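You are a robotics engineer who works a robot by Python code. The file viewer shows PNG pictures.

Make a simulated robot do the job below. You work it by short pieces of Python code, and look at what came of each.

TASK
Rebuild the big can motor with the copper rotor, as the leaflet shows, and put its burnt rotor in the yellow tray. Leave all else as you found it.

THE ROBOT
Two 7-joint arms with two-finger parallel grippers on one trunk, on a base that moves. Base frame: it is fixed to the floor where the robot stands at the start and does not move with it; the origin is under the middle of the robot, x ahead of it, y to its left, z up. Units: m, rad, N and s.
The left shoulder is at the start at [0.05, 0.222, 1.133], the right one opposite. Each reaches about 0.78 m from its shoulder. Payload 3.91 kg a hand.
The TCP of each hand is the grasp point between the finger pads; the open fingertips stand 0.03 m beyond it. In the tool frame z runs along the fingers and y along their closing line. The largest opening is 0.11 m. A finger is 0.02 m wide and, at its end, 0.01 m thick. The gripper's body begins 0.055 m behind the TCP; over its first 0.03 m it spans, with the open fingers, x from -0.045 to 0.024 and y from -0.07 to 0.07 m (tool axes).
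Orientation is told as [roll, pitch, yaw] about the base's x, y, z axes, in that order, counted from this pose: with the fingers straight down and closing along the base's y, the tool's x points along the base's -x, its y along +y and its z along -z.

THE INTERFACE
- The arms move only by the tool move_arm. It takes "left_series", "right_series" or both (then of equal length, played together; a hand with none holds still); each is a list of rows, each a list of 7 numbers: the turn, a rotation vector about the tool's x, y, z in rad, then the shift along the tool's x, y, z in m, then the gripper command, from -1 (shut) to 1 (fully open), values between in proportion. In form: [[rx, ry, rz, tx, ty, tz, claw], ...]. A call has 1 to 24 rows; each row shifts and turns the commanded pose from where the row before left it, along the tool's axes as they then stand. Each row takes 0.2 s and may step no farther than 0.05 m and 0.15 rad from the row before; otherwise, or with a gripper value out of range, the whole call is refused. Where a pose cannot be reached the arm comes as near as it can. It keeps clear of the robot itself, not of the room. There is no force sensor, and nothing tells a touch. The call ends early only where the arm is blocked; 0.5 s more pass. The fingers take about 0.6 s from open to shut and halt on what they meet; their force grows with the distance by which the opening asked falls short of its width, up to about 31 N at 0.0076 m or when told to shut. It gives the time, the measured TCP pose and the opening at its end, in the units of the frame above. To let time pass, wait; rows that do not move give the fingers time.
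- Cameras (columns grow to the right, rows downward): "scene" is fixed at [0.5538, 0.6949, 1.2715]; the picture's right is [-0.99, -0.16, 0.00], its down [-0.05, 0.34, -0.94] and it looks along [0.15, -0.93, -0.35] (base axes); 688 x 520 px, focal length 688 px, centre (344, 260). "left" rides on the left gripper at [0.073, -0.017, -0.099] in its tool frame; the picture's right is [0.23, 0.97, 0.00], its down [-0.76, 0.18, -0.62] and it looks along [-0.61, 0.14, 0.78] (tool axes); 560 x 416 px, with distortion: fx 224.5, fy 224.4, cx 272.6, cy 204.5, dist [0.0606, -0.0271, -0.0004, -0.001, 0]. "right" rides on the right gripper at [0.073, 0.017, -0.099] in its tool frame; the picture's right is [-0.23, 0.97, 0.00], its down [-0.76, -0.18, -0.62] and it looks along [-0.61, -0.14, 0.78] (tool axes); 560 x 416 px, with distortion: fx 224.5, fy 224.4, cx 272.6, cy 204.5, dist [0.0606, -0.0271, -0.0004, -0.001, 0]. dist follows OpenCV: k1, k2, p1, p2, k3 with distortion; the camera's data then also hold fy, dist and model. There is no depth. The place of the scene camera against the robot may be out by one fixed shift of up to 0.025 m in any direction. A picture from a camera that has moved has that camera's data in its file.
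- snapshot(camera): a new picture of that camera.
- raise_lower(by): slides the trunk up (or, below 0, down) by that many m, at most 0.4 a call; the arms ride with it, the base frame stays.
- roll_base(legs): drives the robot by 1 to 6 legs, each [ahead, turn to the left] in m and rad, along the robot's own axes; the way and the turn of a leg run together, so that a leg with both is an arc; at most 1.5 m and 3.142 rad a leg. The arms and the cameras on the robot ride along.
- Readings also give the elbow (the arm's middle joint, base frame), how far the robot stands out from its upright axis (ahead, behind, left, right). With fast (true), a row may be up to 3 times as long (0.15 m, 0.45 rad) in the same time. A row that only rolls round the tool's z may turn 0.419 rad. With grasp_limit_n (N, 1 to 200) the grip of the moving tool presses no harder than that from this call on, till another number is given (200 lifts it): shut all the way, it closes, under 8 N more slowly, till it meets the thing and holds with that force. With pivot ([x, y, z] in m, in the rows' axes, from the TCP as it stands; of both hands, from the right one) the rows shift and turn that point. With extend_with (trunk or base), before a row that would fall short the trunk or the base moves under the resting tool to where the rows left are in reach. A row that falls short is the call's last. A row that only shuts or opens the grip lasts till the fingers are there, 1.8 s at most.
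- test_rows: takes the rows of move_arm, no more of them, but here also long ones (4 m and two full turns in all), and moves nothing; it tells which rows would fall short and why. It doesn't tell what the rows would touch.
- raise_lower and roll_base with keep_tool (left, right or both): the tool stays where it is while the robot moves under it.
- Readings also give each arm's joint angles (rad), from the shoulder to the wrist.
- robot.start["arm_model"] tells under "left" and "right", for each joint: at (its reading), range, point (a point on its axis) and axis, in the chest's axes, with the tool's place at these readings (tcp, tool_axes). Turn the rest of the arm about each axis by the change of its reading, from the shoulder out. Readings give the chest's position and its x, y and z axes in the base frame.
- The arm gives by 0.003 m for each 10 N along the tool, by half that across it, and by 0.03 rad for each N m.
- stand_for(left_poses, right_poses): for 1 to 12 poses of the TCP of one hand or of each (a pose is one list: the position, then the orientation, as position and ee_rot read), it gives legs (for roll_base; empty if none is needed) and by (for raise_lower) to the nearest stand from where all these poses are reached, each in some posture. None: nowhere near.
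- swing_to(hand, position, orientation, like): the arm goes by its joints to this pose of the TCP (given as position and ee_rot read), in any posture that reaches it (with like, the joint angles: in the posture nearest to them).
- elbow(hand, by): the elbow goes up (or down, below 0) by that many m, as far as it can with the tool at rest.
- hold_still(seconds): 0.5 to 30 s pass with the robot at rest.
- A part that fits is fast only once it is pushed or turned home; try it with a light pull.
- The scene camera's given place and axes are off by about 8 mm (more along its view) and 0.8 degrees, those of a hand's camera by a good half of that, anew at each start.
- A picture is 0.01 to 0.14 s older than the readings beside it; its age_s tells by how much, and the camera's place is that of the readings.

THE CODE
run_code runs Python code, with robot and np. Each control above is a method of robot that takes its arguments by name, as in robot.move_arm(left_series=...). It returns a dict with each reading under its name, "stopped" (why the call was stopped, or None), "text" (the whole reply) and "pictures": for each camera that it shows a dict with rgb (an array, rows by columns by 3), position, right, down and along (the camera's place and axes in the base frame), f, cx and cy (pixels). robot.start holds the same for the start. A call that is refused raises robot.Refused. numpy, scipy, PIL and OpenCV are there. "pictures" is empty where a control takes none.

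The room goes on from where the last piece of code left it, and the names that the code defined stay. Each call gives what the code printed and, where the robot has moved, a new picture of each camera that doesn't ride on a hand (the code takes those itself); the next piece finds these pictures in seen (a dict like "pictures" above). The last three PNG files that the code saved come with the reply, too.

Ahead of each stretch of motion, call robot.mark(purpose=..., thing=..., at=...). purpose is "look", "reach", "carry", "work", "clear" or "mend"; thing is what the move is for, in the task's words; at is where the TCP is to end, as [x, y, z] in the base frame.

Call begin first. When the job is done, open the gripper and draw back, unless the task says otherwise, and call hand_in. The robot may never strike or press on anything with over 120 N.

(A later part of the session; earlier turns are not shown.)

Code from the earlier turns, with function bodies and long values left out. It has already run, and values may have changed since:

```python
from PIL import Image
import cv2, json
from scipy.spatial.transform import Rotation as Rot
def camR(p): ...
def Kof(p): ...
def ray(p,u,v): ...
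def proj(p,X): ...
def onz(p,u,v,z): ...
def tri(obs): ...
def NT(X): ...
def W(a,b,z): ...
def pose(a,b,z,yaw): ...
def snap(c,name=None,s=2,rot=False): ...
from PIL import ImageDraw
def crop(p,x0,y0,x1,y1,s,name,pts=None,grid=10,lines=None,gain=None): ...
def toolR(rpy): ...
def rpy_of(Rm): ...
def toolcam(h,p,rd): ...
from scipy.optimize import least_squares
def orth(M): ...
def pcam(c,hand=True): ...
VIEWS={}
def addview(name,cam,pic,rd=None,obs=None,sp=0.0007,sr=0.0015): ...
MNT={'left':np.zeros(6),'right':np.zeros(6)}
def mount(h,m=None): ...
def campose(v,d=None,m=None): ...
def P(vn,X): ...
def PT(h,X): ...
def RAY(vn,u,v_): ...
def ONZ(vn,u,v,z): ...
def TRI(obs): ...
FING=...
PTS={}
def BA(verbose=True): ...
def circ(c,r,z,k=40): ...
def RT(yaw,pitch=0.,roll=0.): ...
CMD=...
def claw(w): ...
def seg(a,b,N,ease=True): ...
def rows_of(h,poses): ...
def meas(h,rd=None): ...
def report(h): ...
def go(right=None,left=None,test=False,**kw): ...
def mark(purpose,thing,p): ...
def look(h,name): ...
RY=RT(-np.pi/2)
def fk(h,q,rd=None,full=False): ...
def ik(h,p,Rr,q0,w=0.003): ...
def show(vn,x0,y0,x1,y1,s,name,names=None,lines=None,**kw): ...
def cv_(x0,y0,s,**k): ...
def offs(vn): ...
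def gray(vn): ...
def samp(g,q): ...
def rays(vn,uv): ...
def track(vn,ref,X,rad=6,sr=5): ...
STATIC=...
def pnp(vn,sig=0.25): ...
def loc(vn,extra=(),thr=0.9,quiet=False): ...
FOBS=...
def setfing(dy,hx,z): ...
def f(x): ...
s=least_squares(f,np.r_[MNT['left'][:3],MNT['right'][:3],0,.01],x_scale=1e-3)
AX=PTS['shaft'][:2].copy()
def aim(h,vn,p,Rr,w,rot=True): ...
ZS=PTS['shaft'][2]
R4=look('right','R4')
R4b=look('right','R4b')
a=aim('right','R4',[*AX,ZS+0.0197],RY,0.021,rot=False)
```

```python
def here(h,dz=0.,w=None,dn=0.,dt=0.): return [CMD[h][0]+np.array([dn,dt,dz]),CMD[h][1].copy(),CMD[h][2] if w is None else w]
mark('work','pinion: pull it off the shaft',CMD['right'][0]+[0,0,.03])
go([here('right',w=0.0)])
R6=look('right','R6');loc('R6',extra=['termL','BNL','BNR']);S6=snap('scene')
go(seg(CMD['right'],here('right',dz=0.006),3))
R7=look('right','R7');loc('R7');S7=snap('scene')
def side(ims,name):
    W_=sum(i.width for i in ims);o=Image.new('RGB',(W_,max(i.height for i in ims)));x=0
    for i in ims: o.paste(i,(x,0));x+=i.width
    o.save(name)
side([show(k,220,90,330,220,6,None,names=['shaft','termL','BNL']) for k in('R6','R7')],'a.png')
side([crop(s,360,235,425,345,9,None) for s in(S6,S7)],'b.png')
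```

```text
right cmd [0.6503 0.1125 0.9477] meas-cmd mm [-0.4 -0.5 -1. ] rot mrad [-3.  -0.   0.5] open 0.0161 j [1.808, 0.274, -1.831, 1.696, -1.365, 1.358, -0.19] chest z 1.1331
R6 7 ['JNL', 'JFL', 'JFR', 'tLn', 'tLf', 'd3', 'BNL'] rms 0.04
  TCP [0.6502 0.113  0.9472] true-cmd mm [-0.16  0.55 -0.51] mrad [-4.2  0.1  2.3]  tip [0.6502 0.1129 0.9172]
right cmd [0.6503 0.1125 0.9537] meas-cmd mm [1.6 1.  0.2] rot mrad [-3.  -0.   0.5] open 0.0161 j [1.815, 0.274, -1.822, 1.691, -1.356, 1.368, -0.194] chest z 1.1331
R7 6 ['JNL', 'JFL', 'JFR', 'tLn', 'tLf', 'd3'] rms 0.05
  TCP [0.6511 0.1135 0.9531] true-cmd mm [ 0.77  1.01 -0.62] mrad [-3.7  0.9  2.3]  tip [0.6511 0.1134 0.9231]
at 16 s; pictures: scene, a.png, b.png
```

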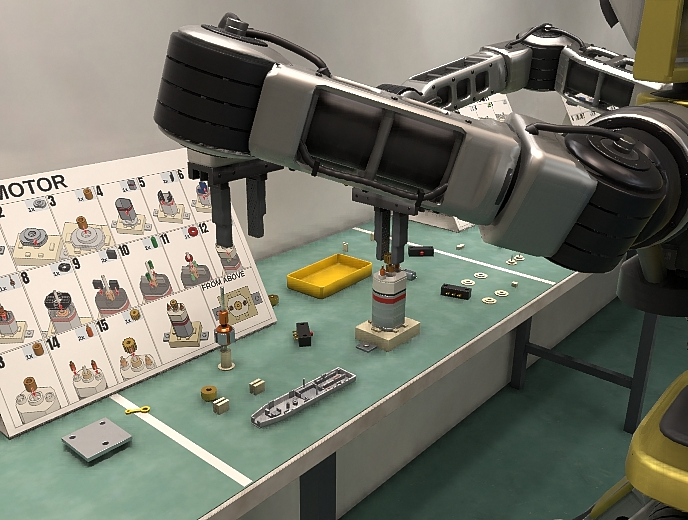

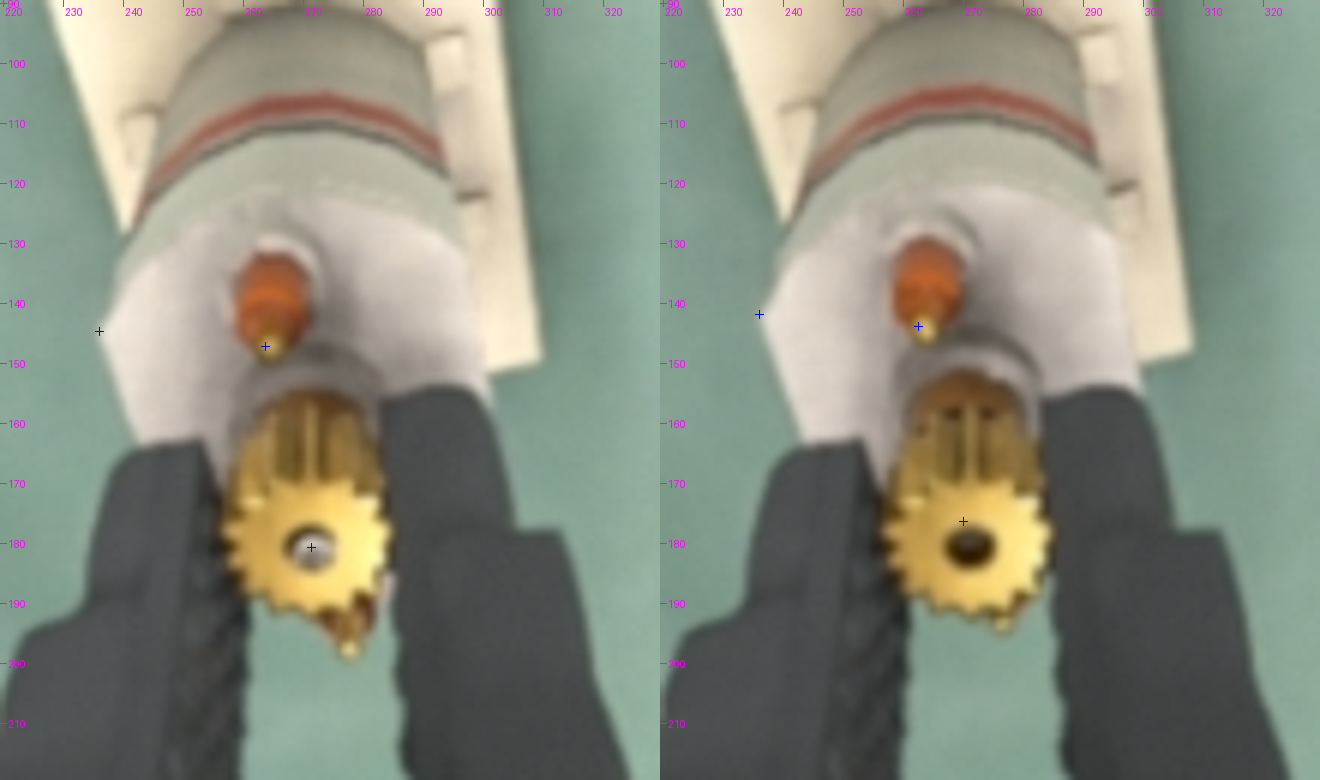

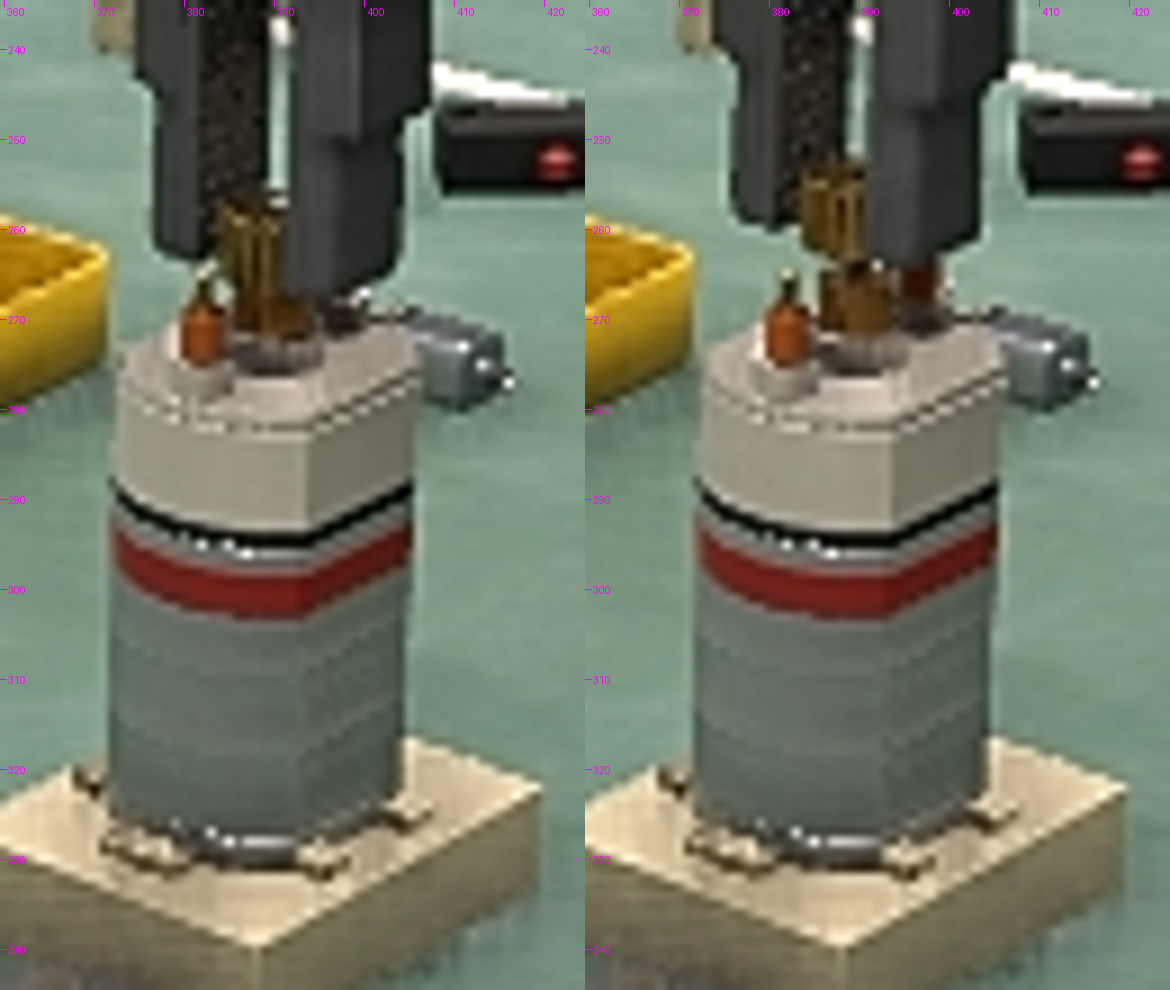

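```python
def zon(vn,u,v,xy):
    o,d=RAY(vn,u,v);s=(np.array(xy)-o[:2])@d[:2]/(d[:2]@d[:2]);X=o+s*d;return X[2],np.linalg.norm(X[:2]-xy)
for k in('R4b','R5','R6','R7'): VIEWS[k]['ref']=False
VIEWS['R4']['obs']['shaft']=(268.1,183.1)
VIEWS['R2']['obs']['brass']=(339.2,153.1);VIEWS['R3']['obs']['brass']=(351.3,183.6);VIEWS['R4']['obs']['brass']=(350.2,191.4);VIEWS['R0']['obs']['brass']=(245,252.3);VIEWS['L1']['obs']['brass']=(124.5,113.3)
STATIC.append('brass')
sv={k:VIEWS[k]['obs'] for k in('R4b','R5','R6','R7')}
for k in sv: VIEWS[k]['obs']={}
BA()
for k in sv: VIEWS[k]['obs']=sv[k];pnp(k)
print(zon('R1',424.9,103.5,PTS['JNR'][:2]),zon('R1',416.5,145,PTS['JFR'][:2]),zon('S',387.3,351.2,PTS['JNL'][:2]),zon('L0',41.3,134.6,PTS['JNR'][:2]),zon('L0',91.6,164.3,PTS['JNL'][:2]))
print('tape',TRI([('R1',179,108.5),('R0',105.5,141)]),TRI([('R1',187,107),('R0',115,143)]))
ZT=0.7995
def topview(vn,z,n0,n1,t0,t1,k,name=None):
    tt,nn=np.meshgrid(t1-np.arange(int((t1-t0)*k))/k,n1-np.arange(int((n1-n0)*k))/k)
    X=np.stack([nn,tt,np.full_like(nn,z)],-1).reshape(-1,3);q=P(vn,X).reshape(*nn.shape,2).astype(np.float32)
    im=Image.fromarray(cv2.remap(VIEWS[vn]['pic']['rgb'],q[...,0],q[...,1],cv2.INTER_CUBIC));d=ImageDraw.Draw(im)
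    g=0.05 if (t1-t0)>0.2 else 0.01
    for a in np.arange(np.ceil(n0/g)*g,n1,g): d.line([0,(n1-a)*k,8,(n1-a)*k],fill=(255,0,255));d.text((10,(n1-a)*k-5),'%.2f'%a,fill=(255,0,255))
    for a in np.arange(np.ceil(t0/g)*g,t1,g): d.line([(t1-a)*k,0,(t1-a)*k,8],fill=(255,0,255));d.text(((t1-a)*k,10),'%.2f'%a,fill=(255,0,255))
    if name: im.save(name)
    return im
topview('R2',ZT,.53,.95,-.25,.19,2500,'a.png')
```

```text
left [-0.0033  0.0015 -0.0021 -0.0027  0.0027 -0.0044] [-0.4 -0.3  0.2 -1.5  0.6 -0.7 -0.4  0.5  0.1 -0.  -0.   0.1 -0.4  1. ]
right [ 0.0001 -0.0025  0.0072 -0.0034  0.0041  0.0006] [ 0.5  0.3  0.1 -0.2 -0.2  0.3  0.   0.1 -0.  -0.  -0.  -0.5  0.4 -0.4]
L0 [ 0.      0.0007 -0.0002  0.0008  0.0003  0.0008] rms 0.26 []
R0 [ 0.0005 -0.0001  0.0005  0.0006 -0.0007 -0.0006] rms 0.22 []
L1 [ 0.0005 -0.0002  0.0007 -0.0011  0.0002 -0.0002] rms 0.24 []
R1 [-0.0001 -0.     -0.0005 -0.0001  0.0001  0.0002] rms 0.16 []
S [-0.01   -0.0104  0.0044 -0.0027  0.009  -0.0086] rms 0.22 []
L2 [ 0.0005  0.0004 -0.0002  0.0004 -0.0003  0.0005] rms 0.16 []
R2 [-0.0005  0.0002  0.0002 -0.0002  0.0001 -0.0006] rms 0.15 []
R3 [-0.0004 -0.0013  0.0001 -0.0003  0.0001  0.0005] rms 0.11 []
R4 [-0.0001  0.0003 -0.0002  0.0004 -0.0001  0.0004] rms 0.15 []
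JNR [0.6184 0.073  0.8183] 4
JNL [0.6184 0.1534 0.8182] 8
JFL [0.6824 0.153  0.8183] 7
scL [0.6502 0.1649 0.804 ] 4
scR [0.6492 0.0609 0.8041] 4
BNL [0.6302 0.1284 0.9003] 7
d3 [ 0.5997 -0.1069  0.8027] 6
swA [ 0.6367 -0.093   0.8148] 6
swB [ 0.6734 -0.0829  0.8148] 4
cube [ 0.5996 -0.1965  0.8063] 4
JFR [0.6823 0.0731 0.8182] 5
brass [0.7274 0.0033 0.8107] 5
shaft [0.6501 0.1132 0.9271] 6
BFR [0.6706 0.0985 0.9003] 2
tLn [0.639  0.1743 0.8023] 5
tLf [0.6619 0.1745 0.8023] 5
tRn [0.6388 0.0509 0.8023] 2
tRf [0.6616 0.0514 0.8023] 3
swC [0.7532 0.1929 0.815 ] 4
swD [0.7247 0.2173 0.8147] 3
termR [0.6501 0.0947 0.9193] 5
termL [0.6499 0.1311 0.9193] 5
nut [0.7131 0.4054 0.8121] 3
BNR [0.63   0.0984 0.9004] 3
d4 [ 0.5996 -0.1488  0.8027] 3
d2 [ 0.6695 -0.197   0.8027] 3
d1 [ 0.6697 -0.152   0.8027] 3
(np.float64(0.8004077787902731), np.float64(0.00018436835842802754)) (np.float64(0.7983827190484605), np.float64(0.0015666305481164661)) (np.float64(0.7998584962496674), np.float64(0.000492954341064269)) (np.float64(0.8007734280001104), np.float64(0.0008509808977633943)) (np.float64(0.8003251114220951), np.float64(0.0005192798242086884))
tape (array([ 0.55  , -0.26  ,  0.8036]), [array([ 0.1, -0. ]), array([-0.1, -0. ])]) (array([ 0.5512, -0.2497,  0.7998]), [array([ 0.3, -0. ]), array([-0.4, -0.1])])
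at 16 s; pictures: a.png
```

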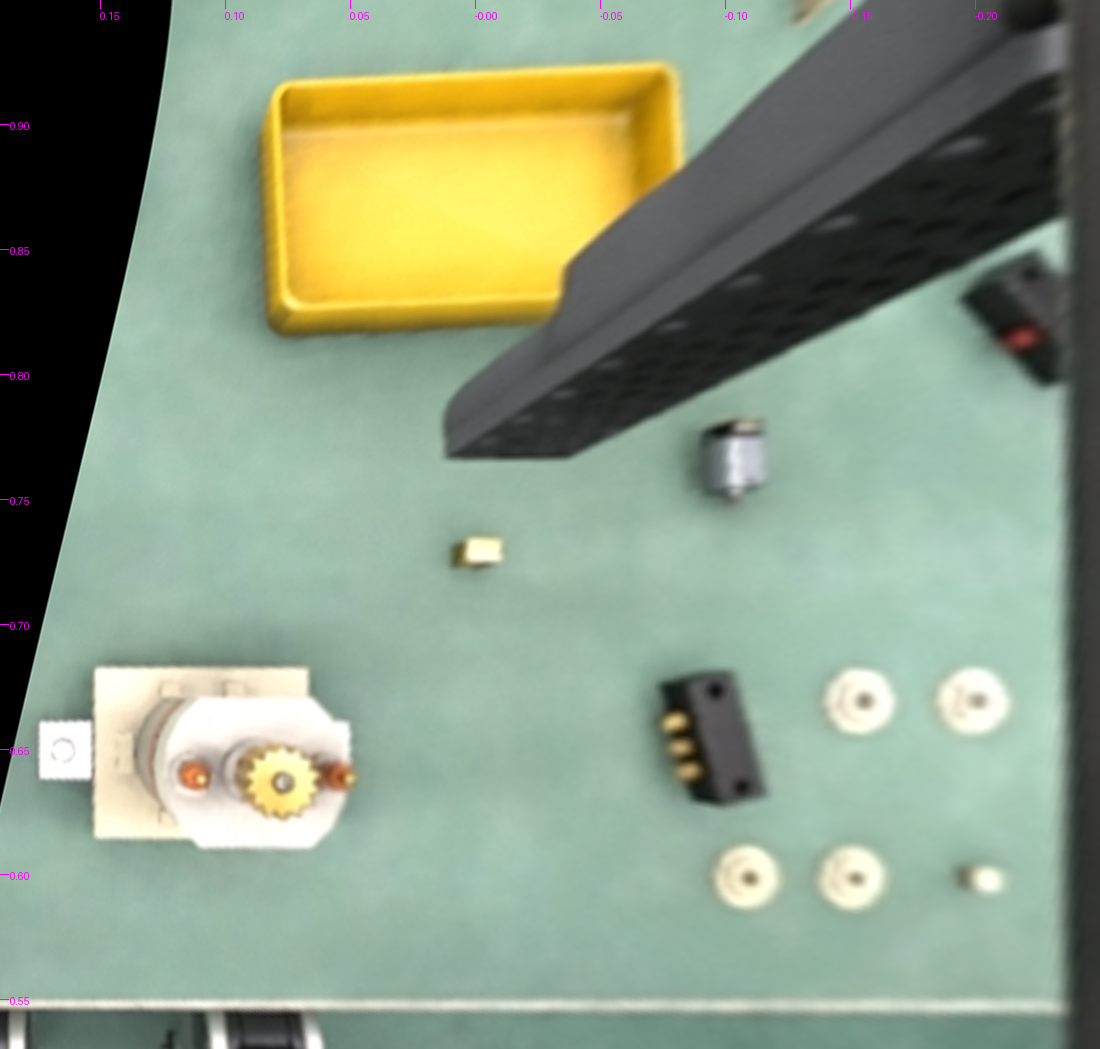

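```python
ZT=0.800
def route(a,way,b,vmax=0.04,v0=0.006,v1=0.0015,rad=0.03,acc=0.012,wspan=(0.,1.),rspan=(0.1,0.85)):
    # rounded polyline from pose a through points way to pose b, slow at both ends
    Pp=[np.array(a[0],float)]+[np.array(x,float) for x in way]+[np.array(b[0],float)];C=[Pp[0]]
    for i in range(1,len(Pp)-1):
        u=Pp[i-1]-Pp[i];w=Pp[i+1]-Pp[i];rr=rad[i-1] if np.ndim(rad) else rad
        ru=min(rr,np.linalg.norm(u)*(0.5 if i>1 else 0.8));rw=min(rr,np.linalg.norm(w)*(0.5 if i<len(Pp)-2 else 0.8))
        A=Pp[i]+u/np.linalg.norm(u)*ru;B=Pp[i]+w/np.linalg.norm(w)*rw
        C+=[(1-s)**2*A+2*s*(1-s)*Pp[i]+s*s*B for s in np.linspace(0,1,12)]
    C.append(Pp[-1]);C=np.array(C);L=np.r_[0,np.cumsum(np.linalg.norm(np.diff(C,axis=0),axis=1))]
    for N in range(1,60):
        st=np.array([min(vmax,v0+acc*i,v1*2.2**(N-1-i)) for i in range(N)])
        if st.sum()>=L[-1]: break
    S=np.cumsum(st)/st.sum();rv=Rot.from_matrix(a[1].T@b[1]).as_rotvec();out=[]
    for s in S:
        p=np.array([np.interp(s*L[-1],L,C[:,k]) for k in range(3)])
        sr=np.clip((s-rspan[0])/(rspan[1]-rspan[0]),0,1);sw=np.clip((s-wspan[0])/(wspan[1]-wspan[0]),0,1)
        out.append([p,a[1]@Rot.from_rotvec(sr*rv).as_matrix(),a[2]+sw*(b[2]-a[2])])
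    return out
OFF=np.array([0,0.0005,-0.0006])
G_PIN=dict(view='R6')
PK_PIN=np.array([0.755,0.075,ZT+0.0322])
mark('carry','pinion: park it on the bench',PK_PIN)
a=CMD['right'];b=[PK_PIN-OFF,RY,0.]
pth=route(a,[[a[0][0],a[0][1],0.985],[*PK_PIN[:2],0.975]],b,rad=[0.018,0.035]);print(len(pth))
go(pth)
R8=look('right','R8');loc('R8');S8=snap('scene')
show('R8',120,60,440,280,4,'a.png',names=[])
side([crop(S8,295,260,360,345,9,None),crop(S8,360,245,425,330,9,None)],'b.png')
```

```text
12
right cmd [0.755  0.0745 0.8328] meas-cmd mm [ 1.  -0.7  0.7] rot mrad [-5.  -0.   0.5] open 0.0161 j [1.529, 0.213, -1.899, 1.192, -1.485, 1.246, -0.586] chest z 1.1331
few {'JFL': (np.float64(38.56023505284759), np.float64(55.6121984380471)), 'JFR': (np.float64(152.73949955701372), np.float64(210.63487683553652))}
at 19 s; pictures: scene, a.png, b.png
```

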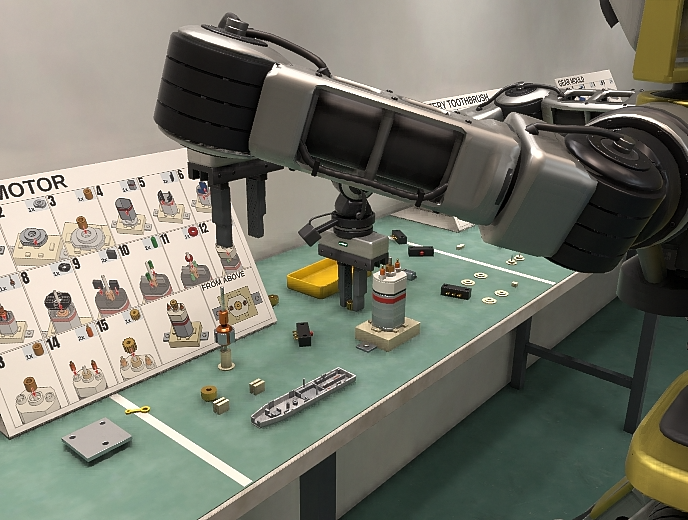

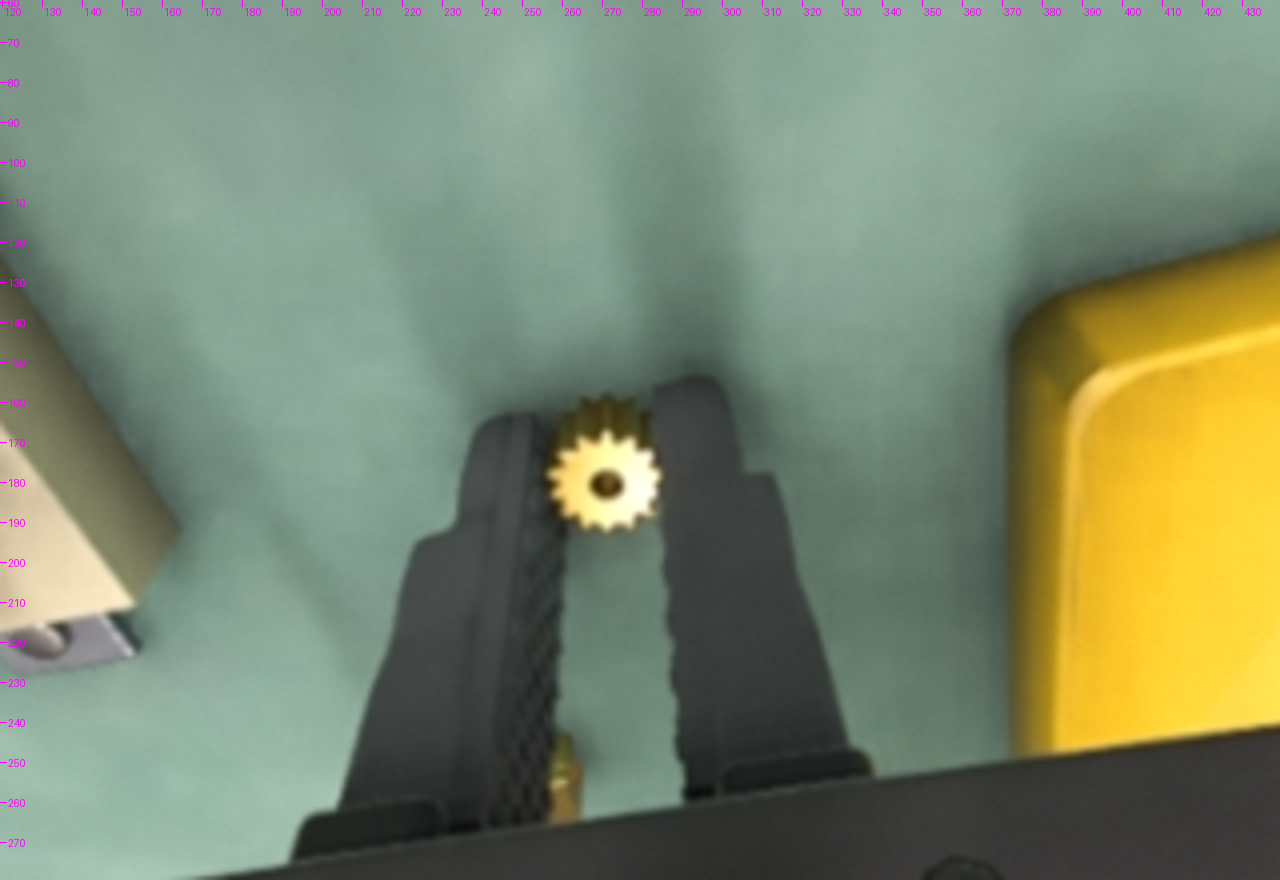

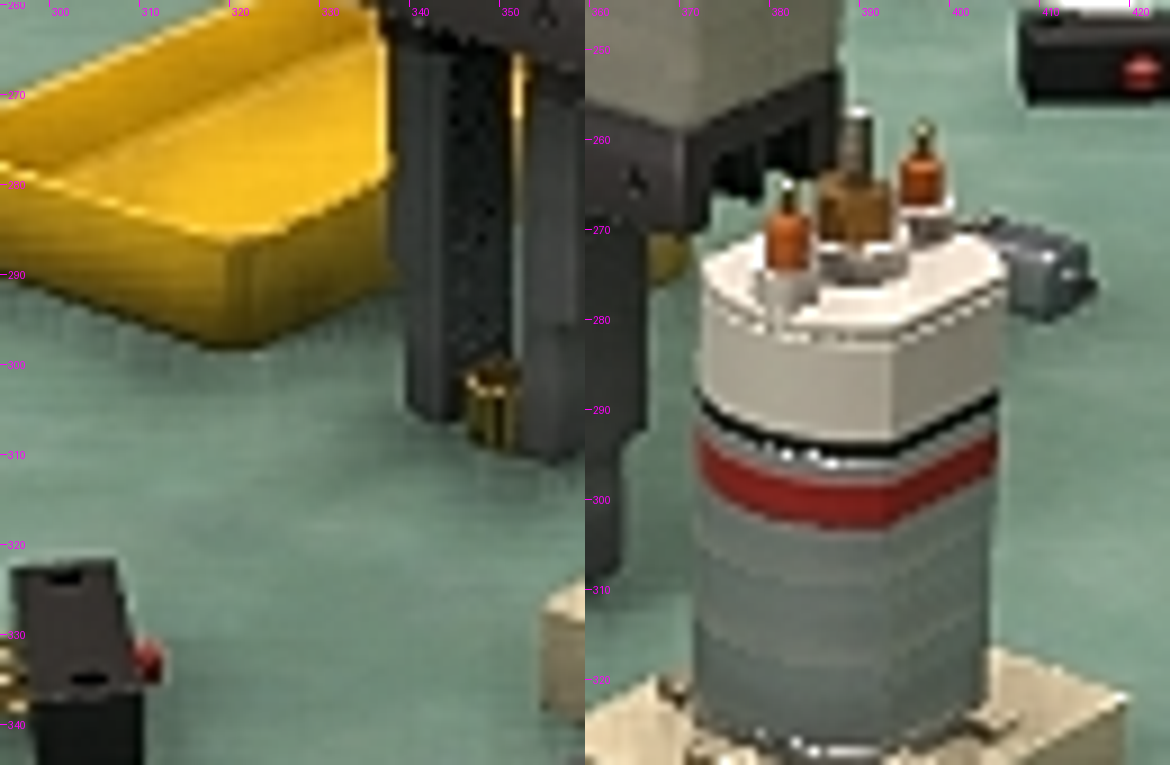

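```python
PARK={'pinion':dict(cmd=[x.copy() if hasattr(x,'copy') else x for x in CMD['right']])}
mark('clear','pinion',CMD['right'][0]+[0,0,.03])
go([here('right',w=0.028)])
R9=look('right','R9')
AX=PTS['shaft'][:2].copy()
mark('reach','end cap',[*AX,0.916])
a=CMD['right'];b=[np.array([*AX,0.938])-OFF,RY,0.056]
pth=route(a,[[a[0][0],a[0][1],0.985],[*AX,0.99]],b,rad=[0.04,0.025],wspan=(0.15,0.6));print(len(pth))
go(pth)
R10=look('right','R10');loc('R10',extra=['termL','BNL','BNR'])
side([show('R9',220,130,330,230,5,None,names=[]),show('R10',200,90,350,240,5,None,names=['shaft','termL','termR','BNL','BNR'])],'a.png')
```

```text
right cmd [0.755  0.0745 0.8328] meas-cmd mm [ 0.3 -0.9  0.1] rot mrad [-5.  -0.   0.5] open 0.0281 j [1.531, 0.213, -1.899, 1.194, -1.484, 1.248, -0.586] chest z 1.1331
13
right cmd [0.6501 0.1127 0.9386] meas-cmd mm [-1.  -0.6  0.5] rot mrad [1.  0.  1.5] open 0.0563 j [1.785, 0.279, -1.836, 1.702, -1.389, 1.344, -0.185] chest z 1.1333
R10 8 ['JNL', 'JFL', 'JFR', 'tLn', 'tLf', 'swB', 'BNL', 'BNR'] rms 0.21
  TCP [0.6497 0.1121 0.9376] true-cmd mm [-0.39 -0.61 -0.99] mrad [ 0.4 -0.7  3.6]  tip [0.6497 0.1121 0.9076]
at 23 s; pictures: scene, a.png
```

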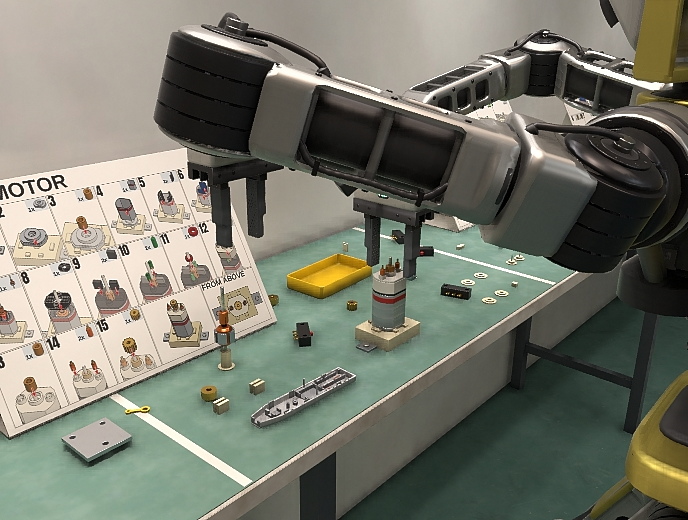

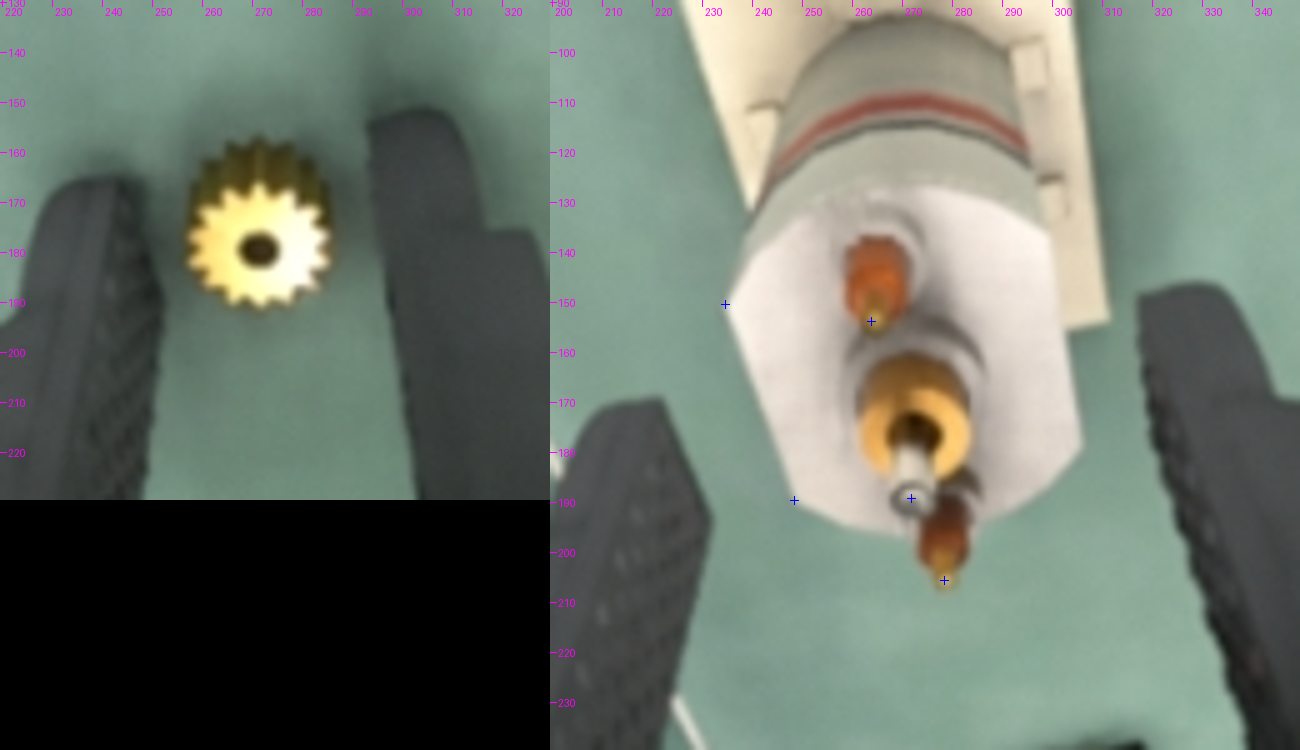

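```python
AXB=np.array([0.6503,0.1133])
b=aim('right','R10',[*AXB,0.916],RY,0.050,rot=False)
go(route(CMD['right'],[],b,v0=0.008))
R11=look('right','R11');loc('R11',extra=['termL','BNL','BNR']);
v=VIEWS['R11'];d=(np.r_[AXB,0.886]-v['p'])@v['R'];print('axis in tool',d)
show('R11',200,90,350,240,6,'a.png',names=['shaft','termL','termR','BNL','BNR'])
```

```text
right cmd [0.6507 0.1139 0.917 ] meas-cmd mm [-0.5 -0.1 -0.7] rot mrad [1.  1.  1.5] open 0.0505 j [1.745, 0.267, -1.861, 1.689, -1.426, 1.311, -0.18] chest z 1.1333
R11 5 ['JNL', 'JFL', 'tLn', 'tLf', 'BNR'] rms 0.13
  TCP [0.6504 0.1136 0.9158] true-cmd mm [-0.31 -0.27 -1.2 ] mrad [0.5 1.1 2.4]  tip [0.6503 0.1136 0.8858]
axis in tool [-0.0003 -0.      0.0298]
at 24 s; pictures: scene, a.png
```

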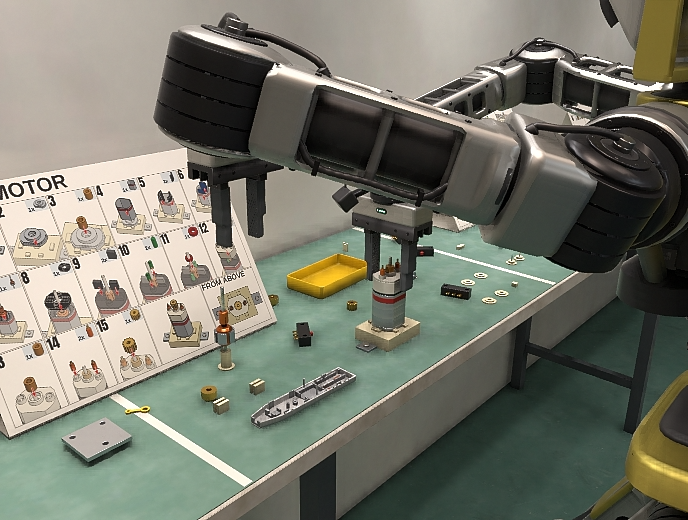

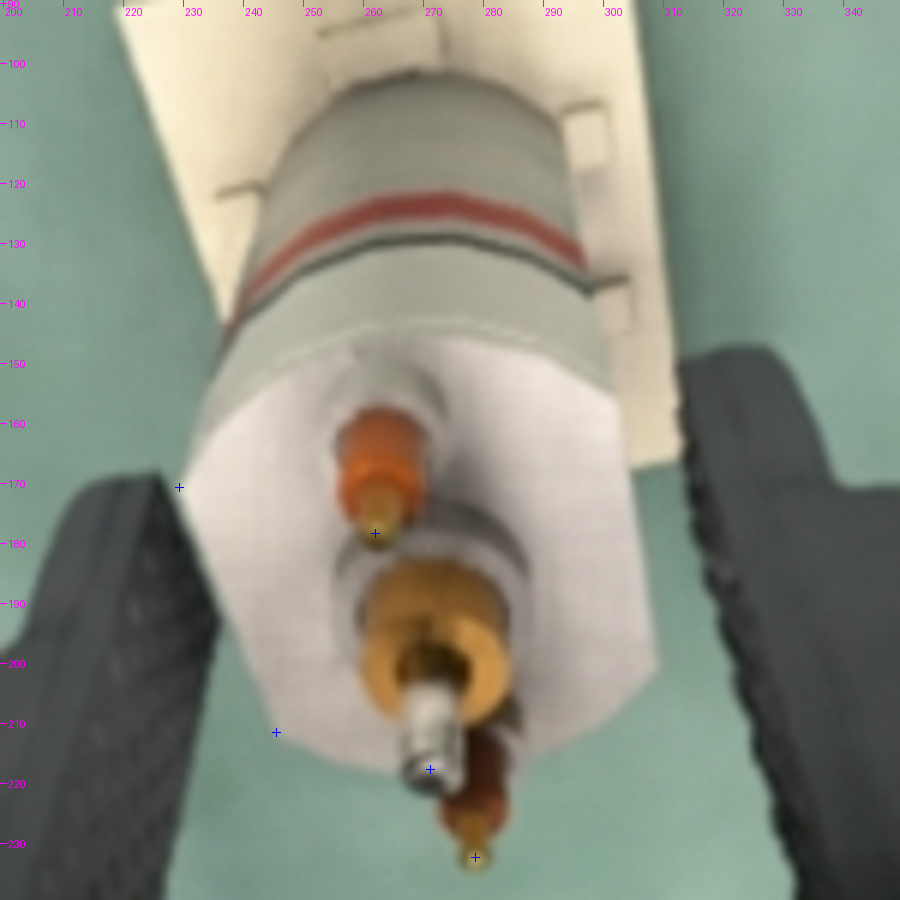

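```python
mark('work','end cap: pull it off',CMD['right'][0]+[0,0,.05])
go([here('right',w=0.0)])
R12=look('right','R12');loc('R12',extra=['termL','BNL','BNR']);S12=snap('scene')
go(seg(CMD['right'],here('right',dz=0.005),3))
R13=look('right','R13');loc('R13');S13=snap('scene')
side([show(k,210,90,330,240,6,None,names=['shaft','termL','BNL']) for k in('R12','R13')],'a.png')
side([crop(s,360,235,425,345,9,None) for s in(S12,S13)],'b.png')
```

```text
right cmd [0.6507 0.1139 0.917 ] meas-cmd mm [-0.6 -0.1 -0.7] rot mrad [1.  0.  1.5] open 0.0393 j [1.745, 0.267, -1.861, 1.691, -1.428, 1.311, -0.18] chest z 1.1333
R12 7 ['JNL', 'JFL', 'scL', 'tLn', 'tLf', 'brass', 'BNL'] rms 0.2
  TCP [0.6504 0.1138 0.9155] true-cmd mm [-0.31 -0.09 -1.48] mrad [-3.8  0.8  3.5]  tip [0.6504 0.1137 0.8855]
right cmd [0.6507 0.1139 0.922 ] meas-cmd mm [-0.7 -1.8 -1.8] rot mrad [1.  1.  1.5] open 0.0393 j [1.752, 0.269, -1.855, 1.693, -1.421, 1.319, -0.18] chest z 1.1333
R13 6 ['JNL', 'JFL', 'scL', 'tLn', 'tLf', 'brass'] rms 0.07
  TCP [0.6504 0.1132 0.9204] true-cmd mm [-0.27 -0.71 -1.55] mrad [0.6 1.2 1.5]  tip [0.6504 0.1132 0.8904]
at 26 s; pictures: scene, a.png, b.png
```

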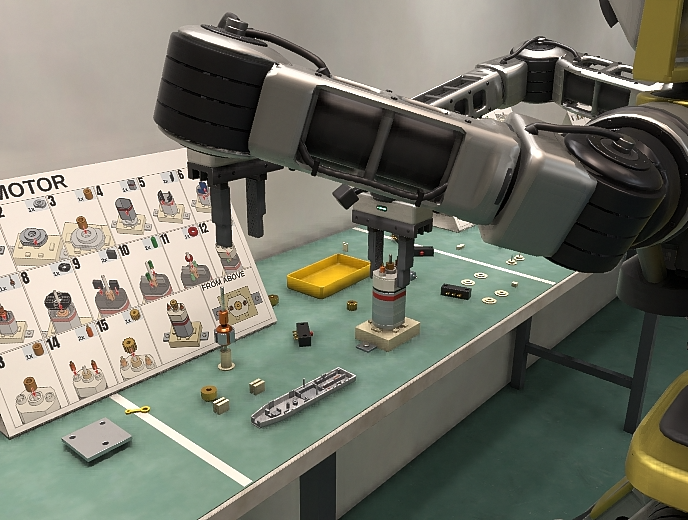

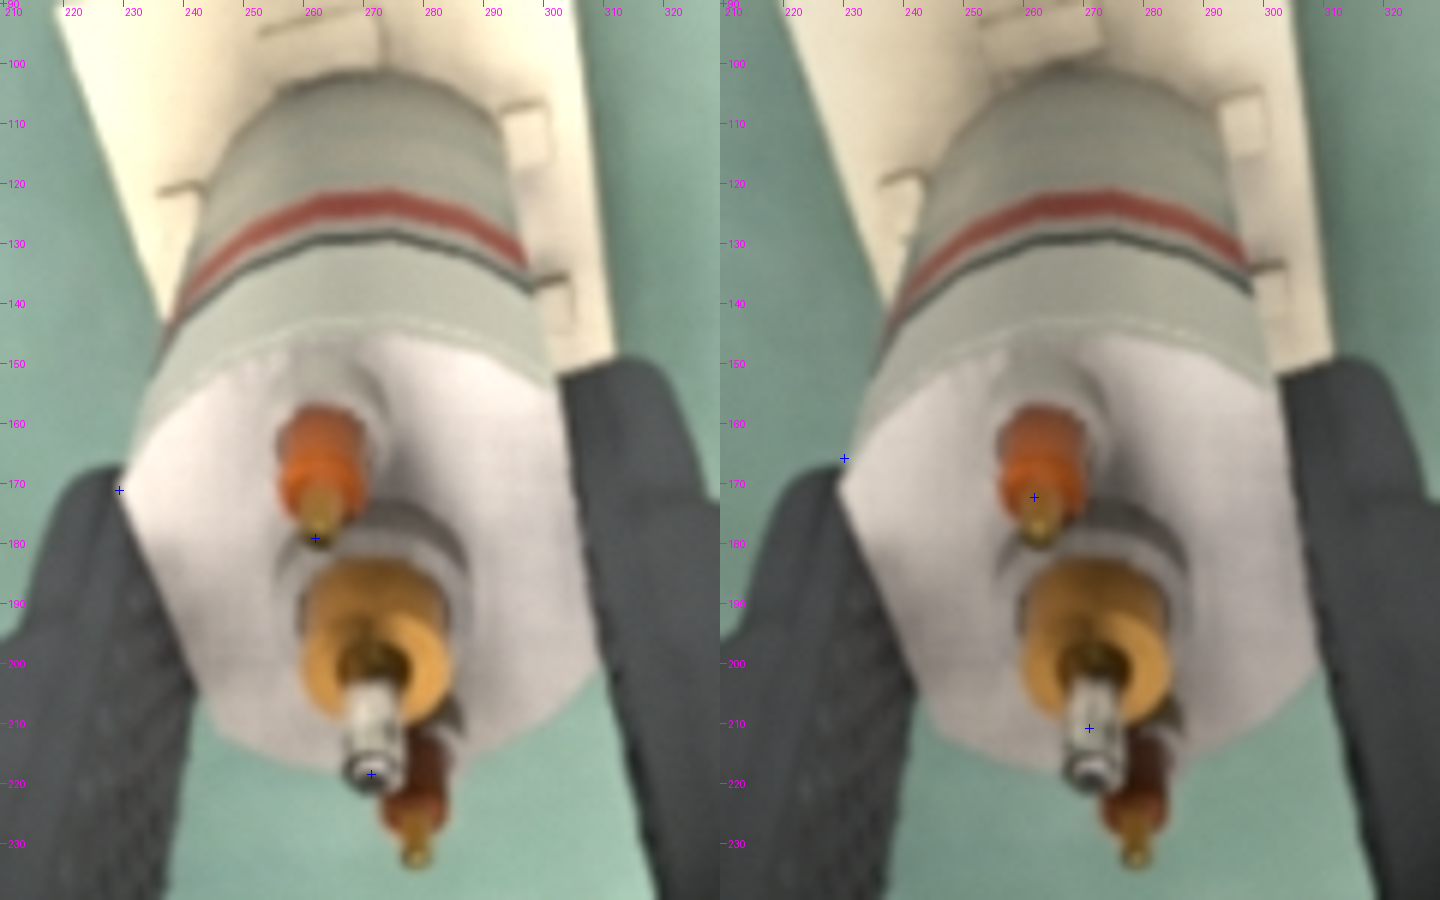

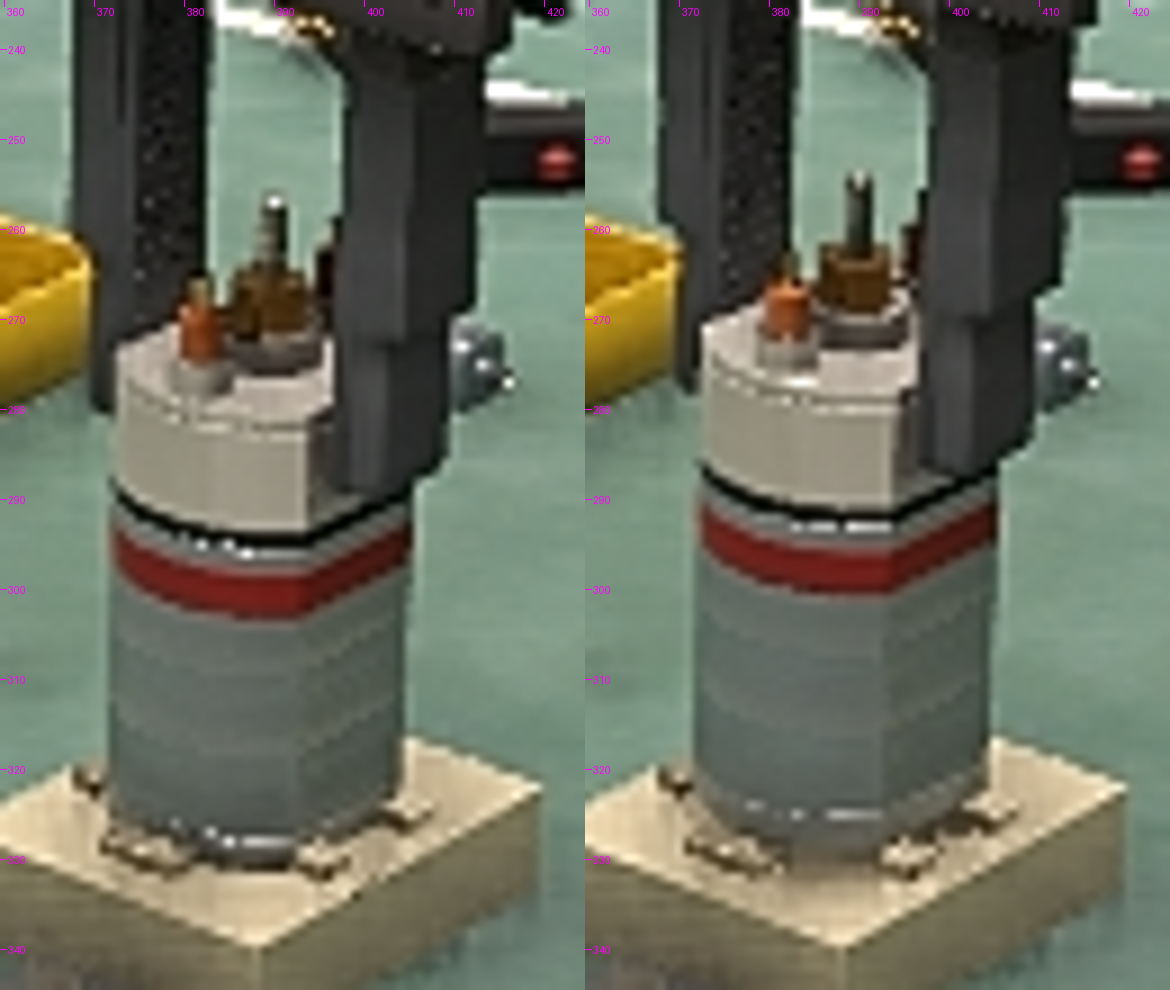

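```python
mark('mend','big can motor: seat it in its jig again',CMD['right'][0]-[0,0,.005])
z0=CMD['right'][0][2]
go(seg(CMD['right'],here('right',dz=-0.0075,dt=0.0003),4))
R14=look('right','R14');loc('R14',extra=['termL','BNL','BNR']);S14=snap('scene')
side([show(k,210,90,330,240,6,None,names=['shaft','termL','BNL']) for k in('R12','R14')],'a.png')
side([crop(s,360,235,425,345,9,None) for s in(S12,S14)],'b.png')
```

```text
right cmd [0.6507 0.1142 0.9145] meas-cmd mm [-0.6 -1.   2.5] rot mrad [-1.   1.   1.5] open 0.0393 j [1.744, 0.265, -1.861, 1.686, -1.428, 1.314, -0.182] chest z 1.1334
R14 7 ['JNL', 'JFL', 'scL', 'tLn', 'tLf', 'brass', 'BNL'] rms 0.06
  TCP [0.6504 0.1138 0.9157] true-cmd mm [-0.24 -0.37  1.22] mrad [-3.2  1.1  2.7]  tip [0.6504 0.1137 0.8857]
at 27 s; pictures: scene, a.png, b.png
```

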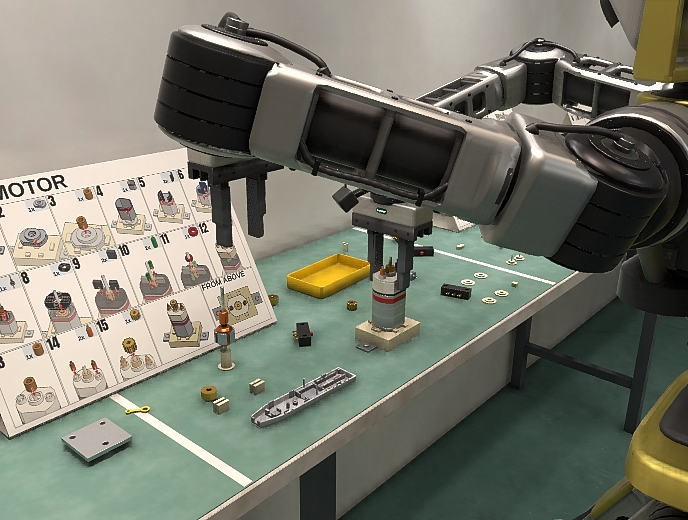

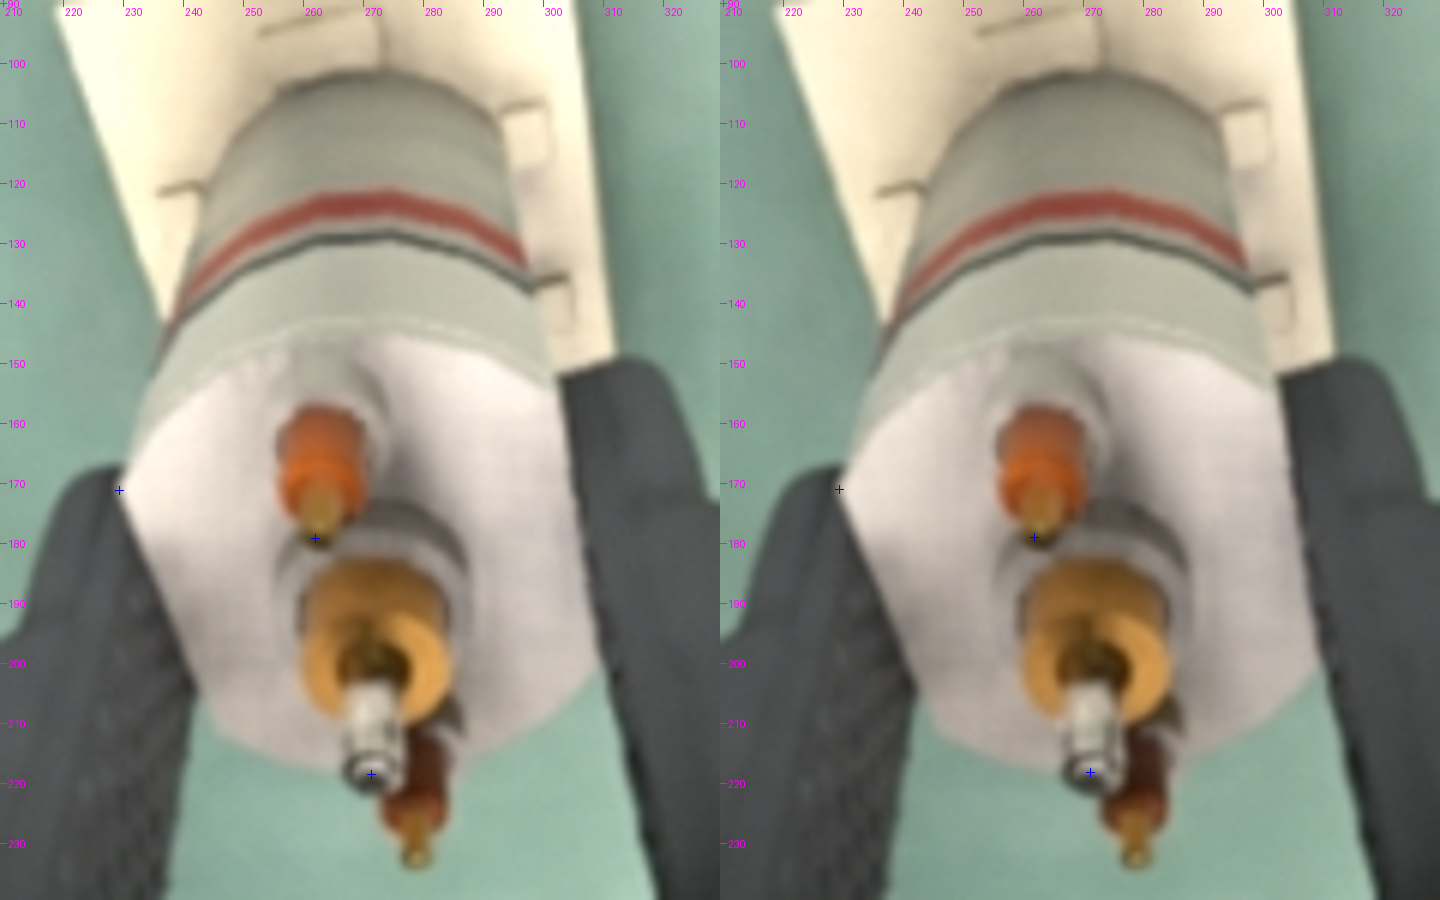

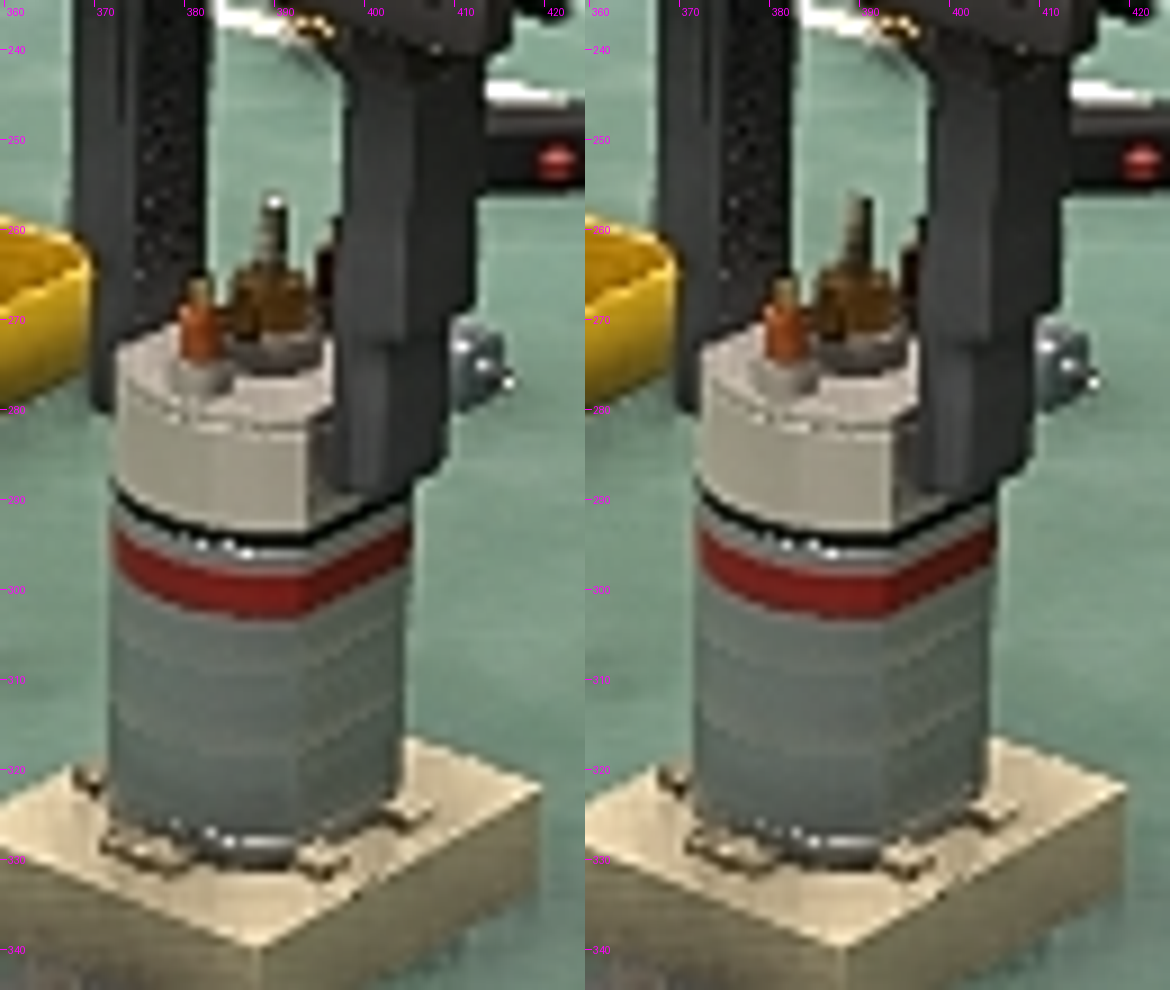

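```python
mark('work','big can motor: check its seat with a light pull',CMD['right'][0]+[0,0,.004])
go(seg(CMD['right'],here('right',dz=0.0037),3))
R15=look('right','R15');loc('R15');S15=snap('scene')
def dimg(a,b,x0,y0,x1,y1,s):
    d=np.clip(128+2*(a['rgb'].astype(int)-b['rgb']),0,255).astype(np.uint8);return crop({'rgb':d},x0,y0,x1,y1,s,None)
side([crop(S15,360,235,425,345,9,None),dimg(S15,S12,360,235,425,345,9)],'b.png')
```

```text
right cmd [0.6507 0.1142 0.9182] meas-cmd mm [ 0.9 -0.1 -0.5] rot mrad [-3.   4.   2.5] open 0.0393 j [1.744, 0.264, -1.859, 1.682, -1.422, 1.318, -0.183] chest z 1.1331
R15 6 ['JNL', 'JFL', 'scL', 'tLn', 'tLf', 'brass'] rms 0.11
  TCP [0.6512 0.1142 0.9161] true-cmd mm [ 0.54 -0.02 -2.07] mrad [-3.1  4.9  2. ]  tip [0.6511 0.1141 0.8861]
at 28 s; pictures: scene, b.png
```

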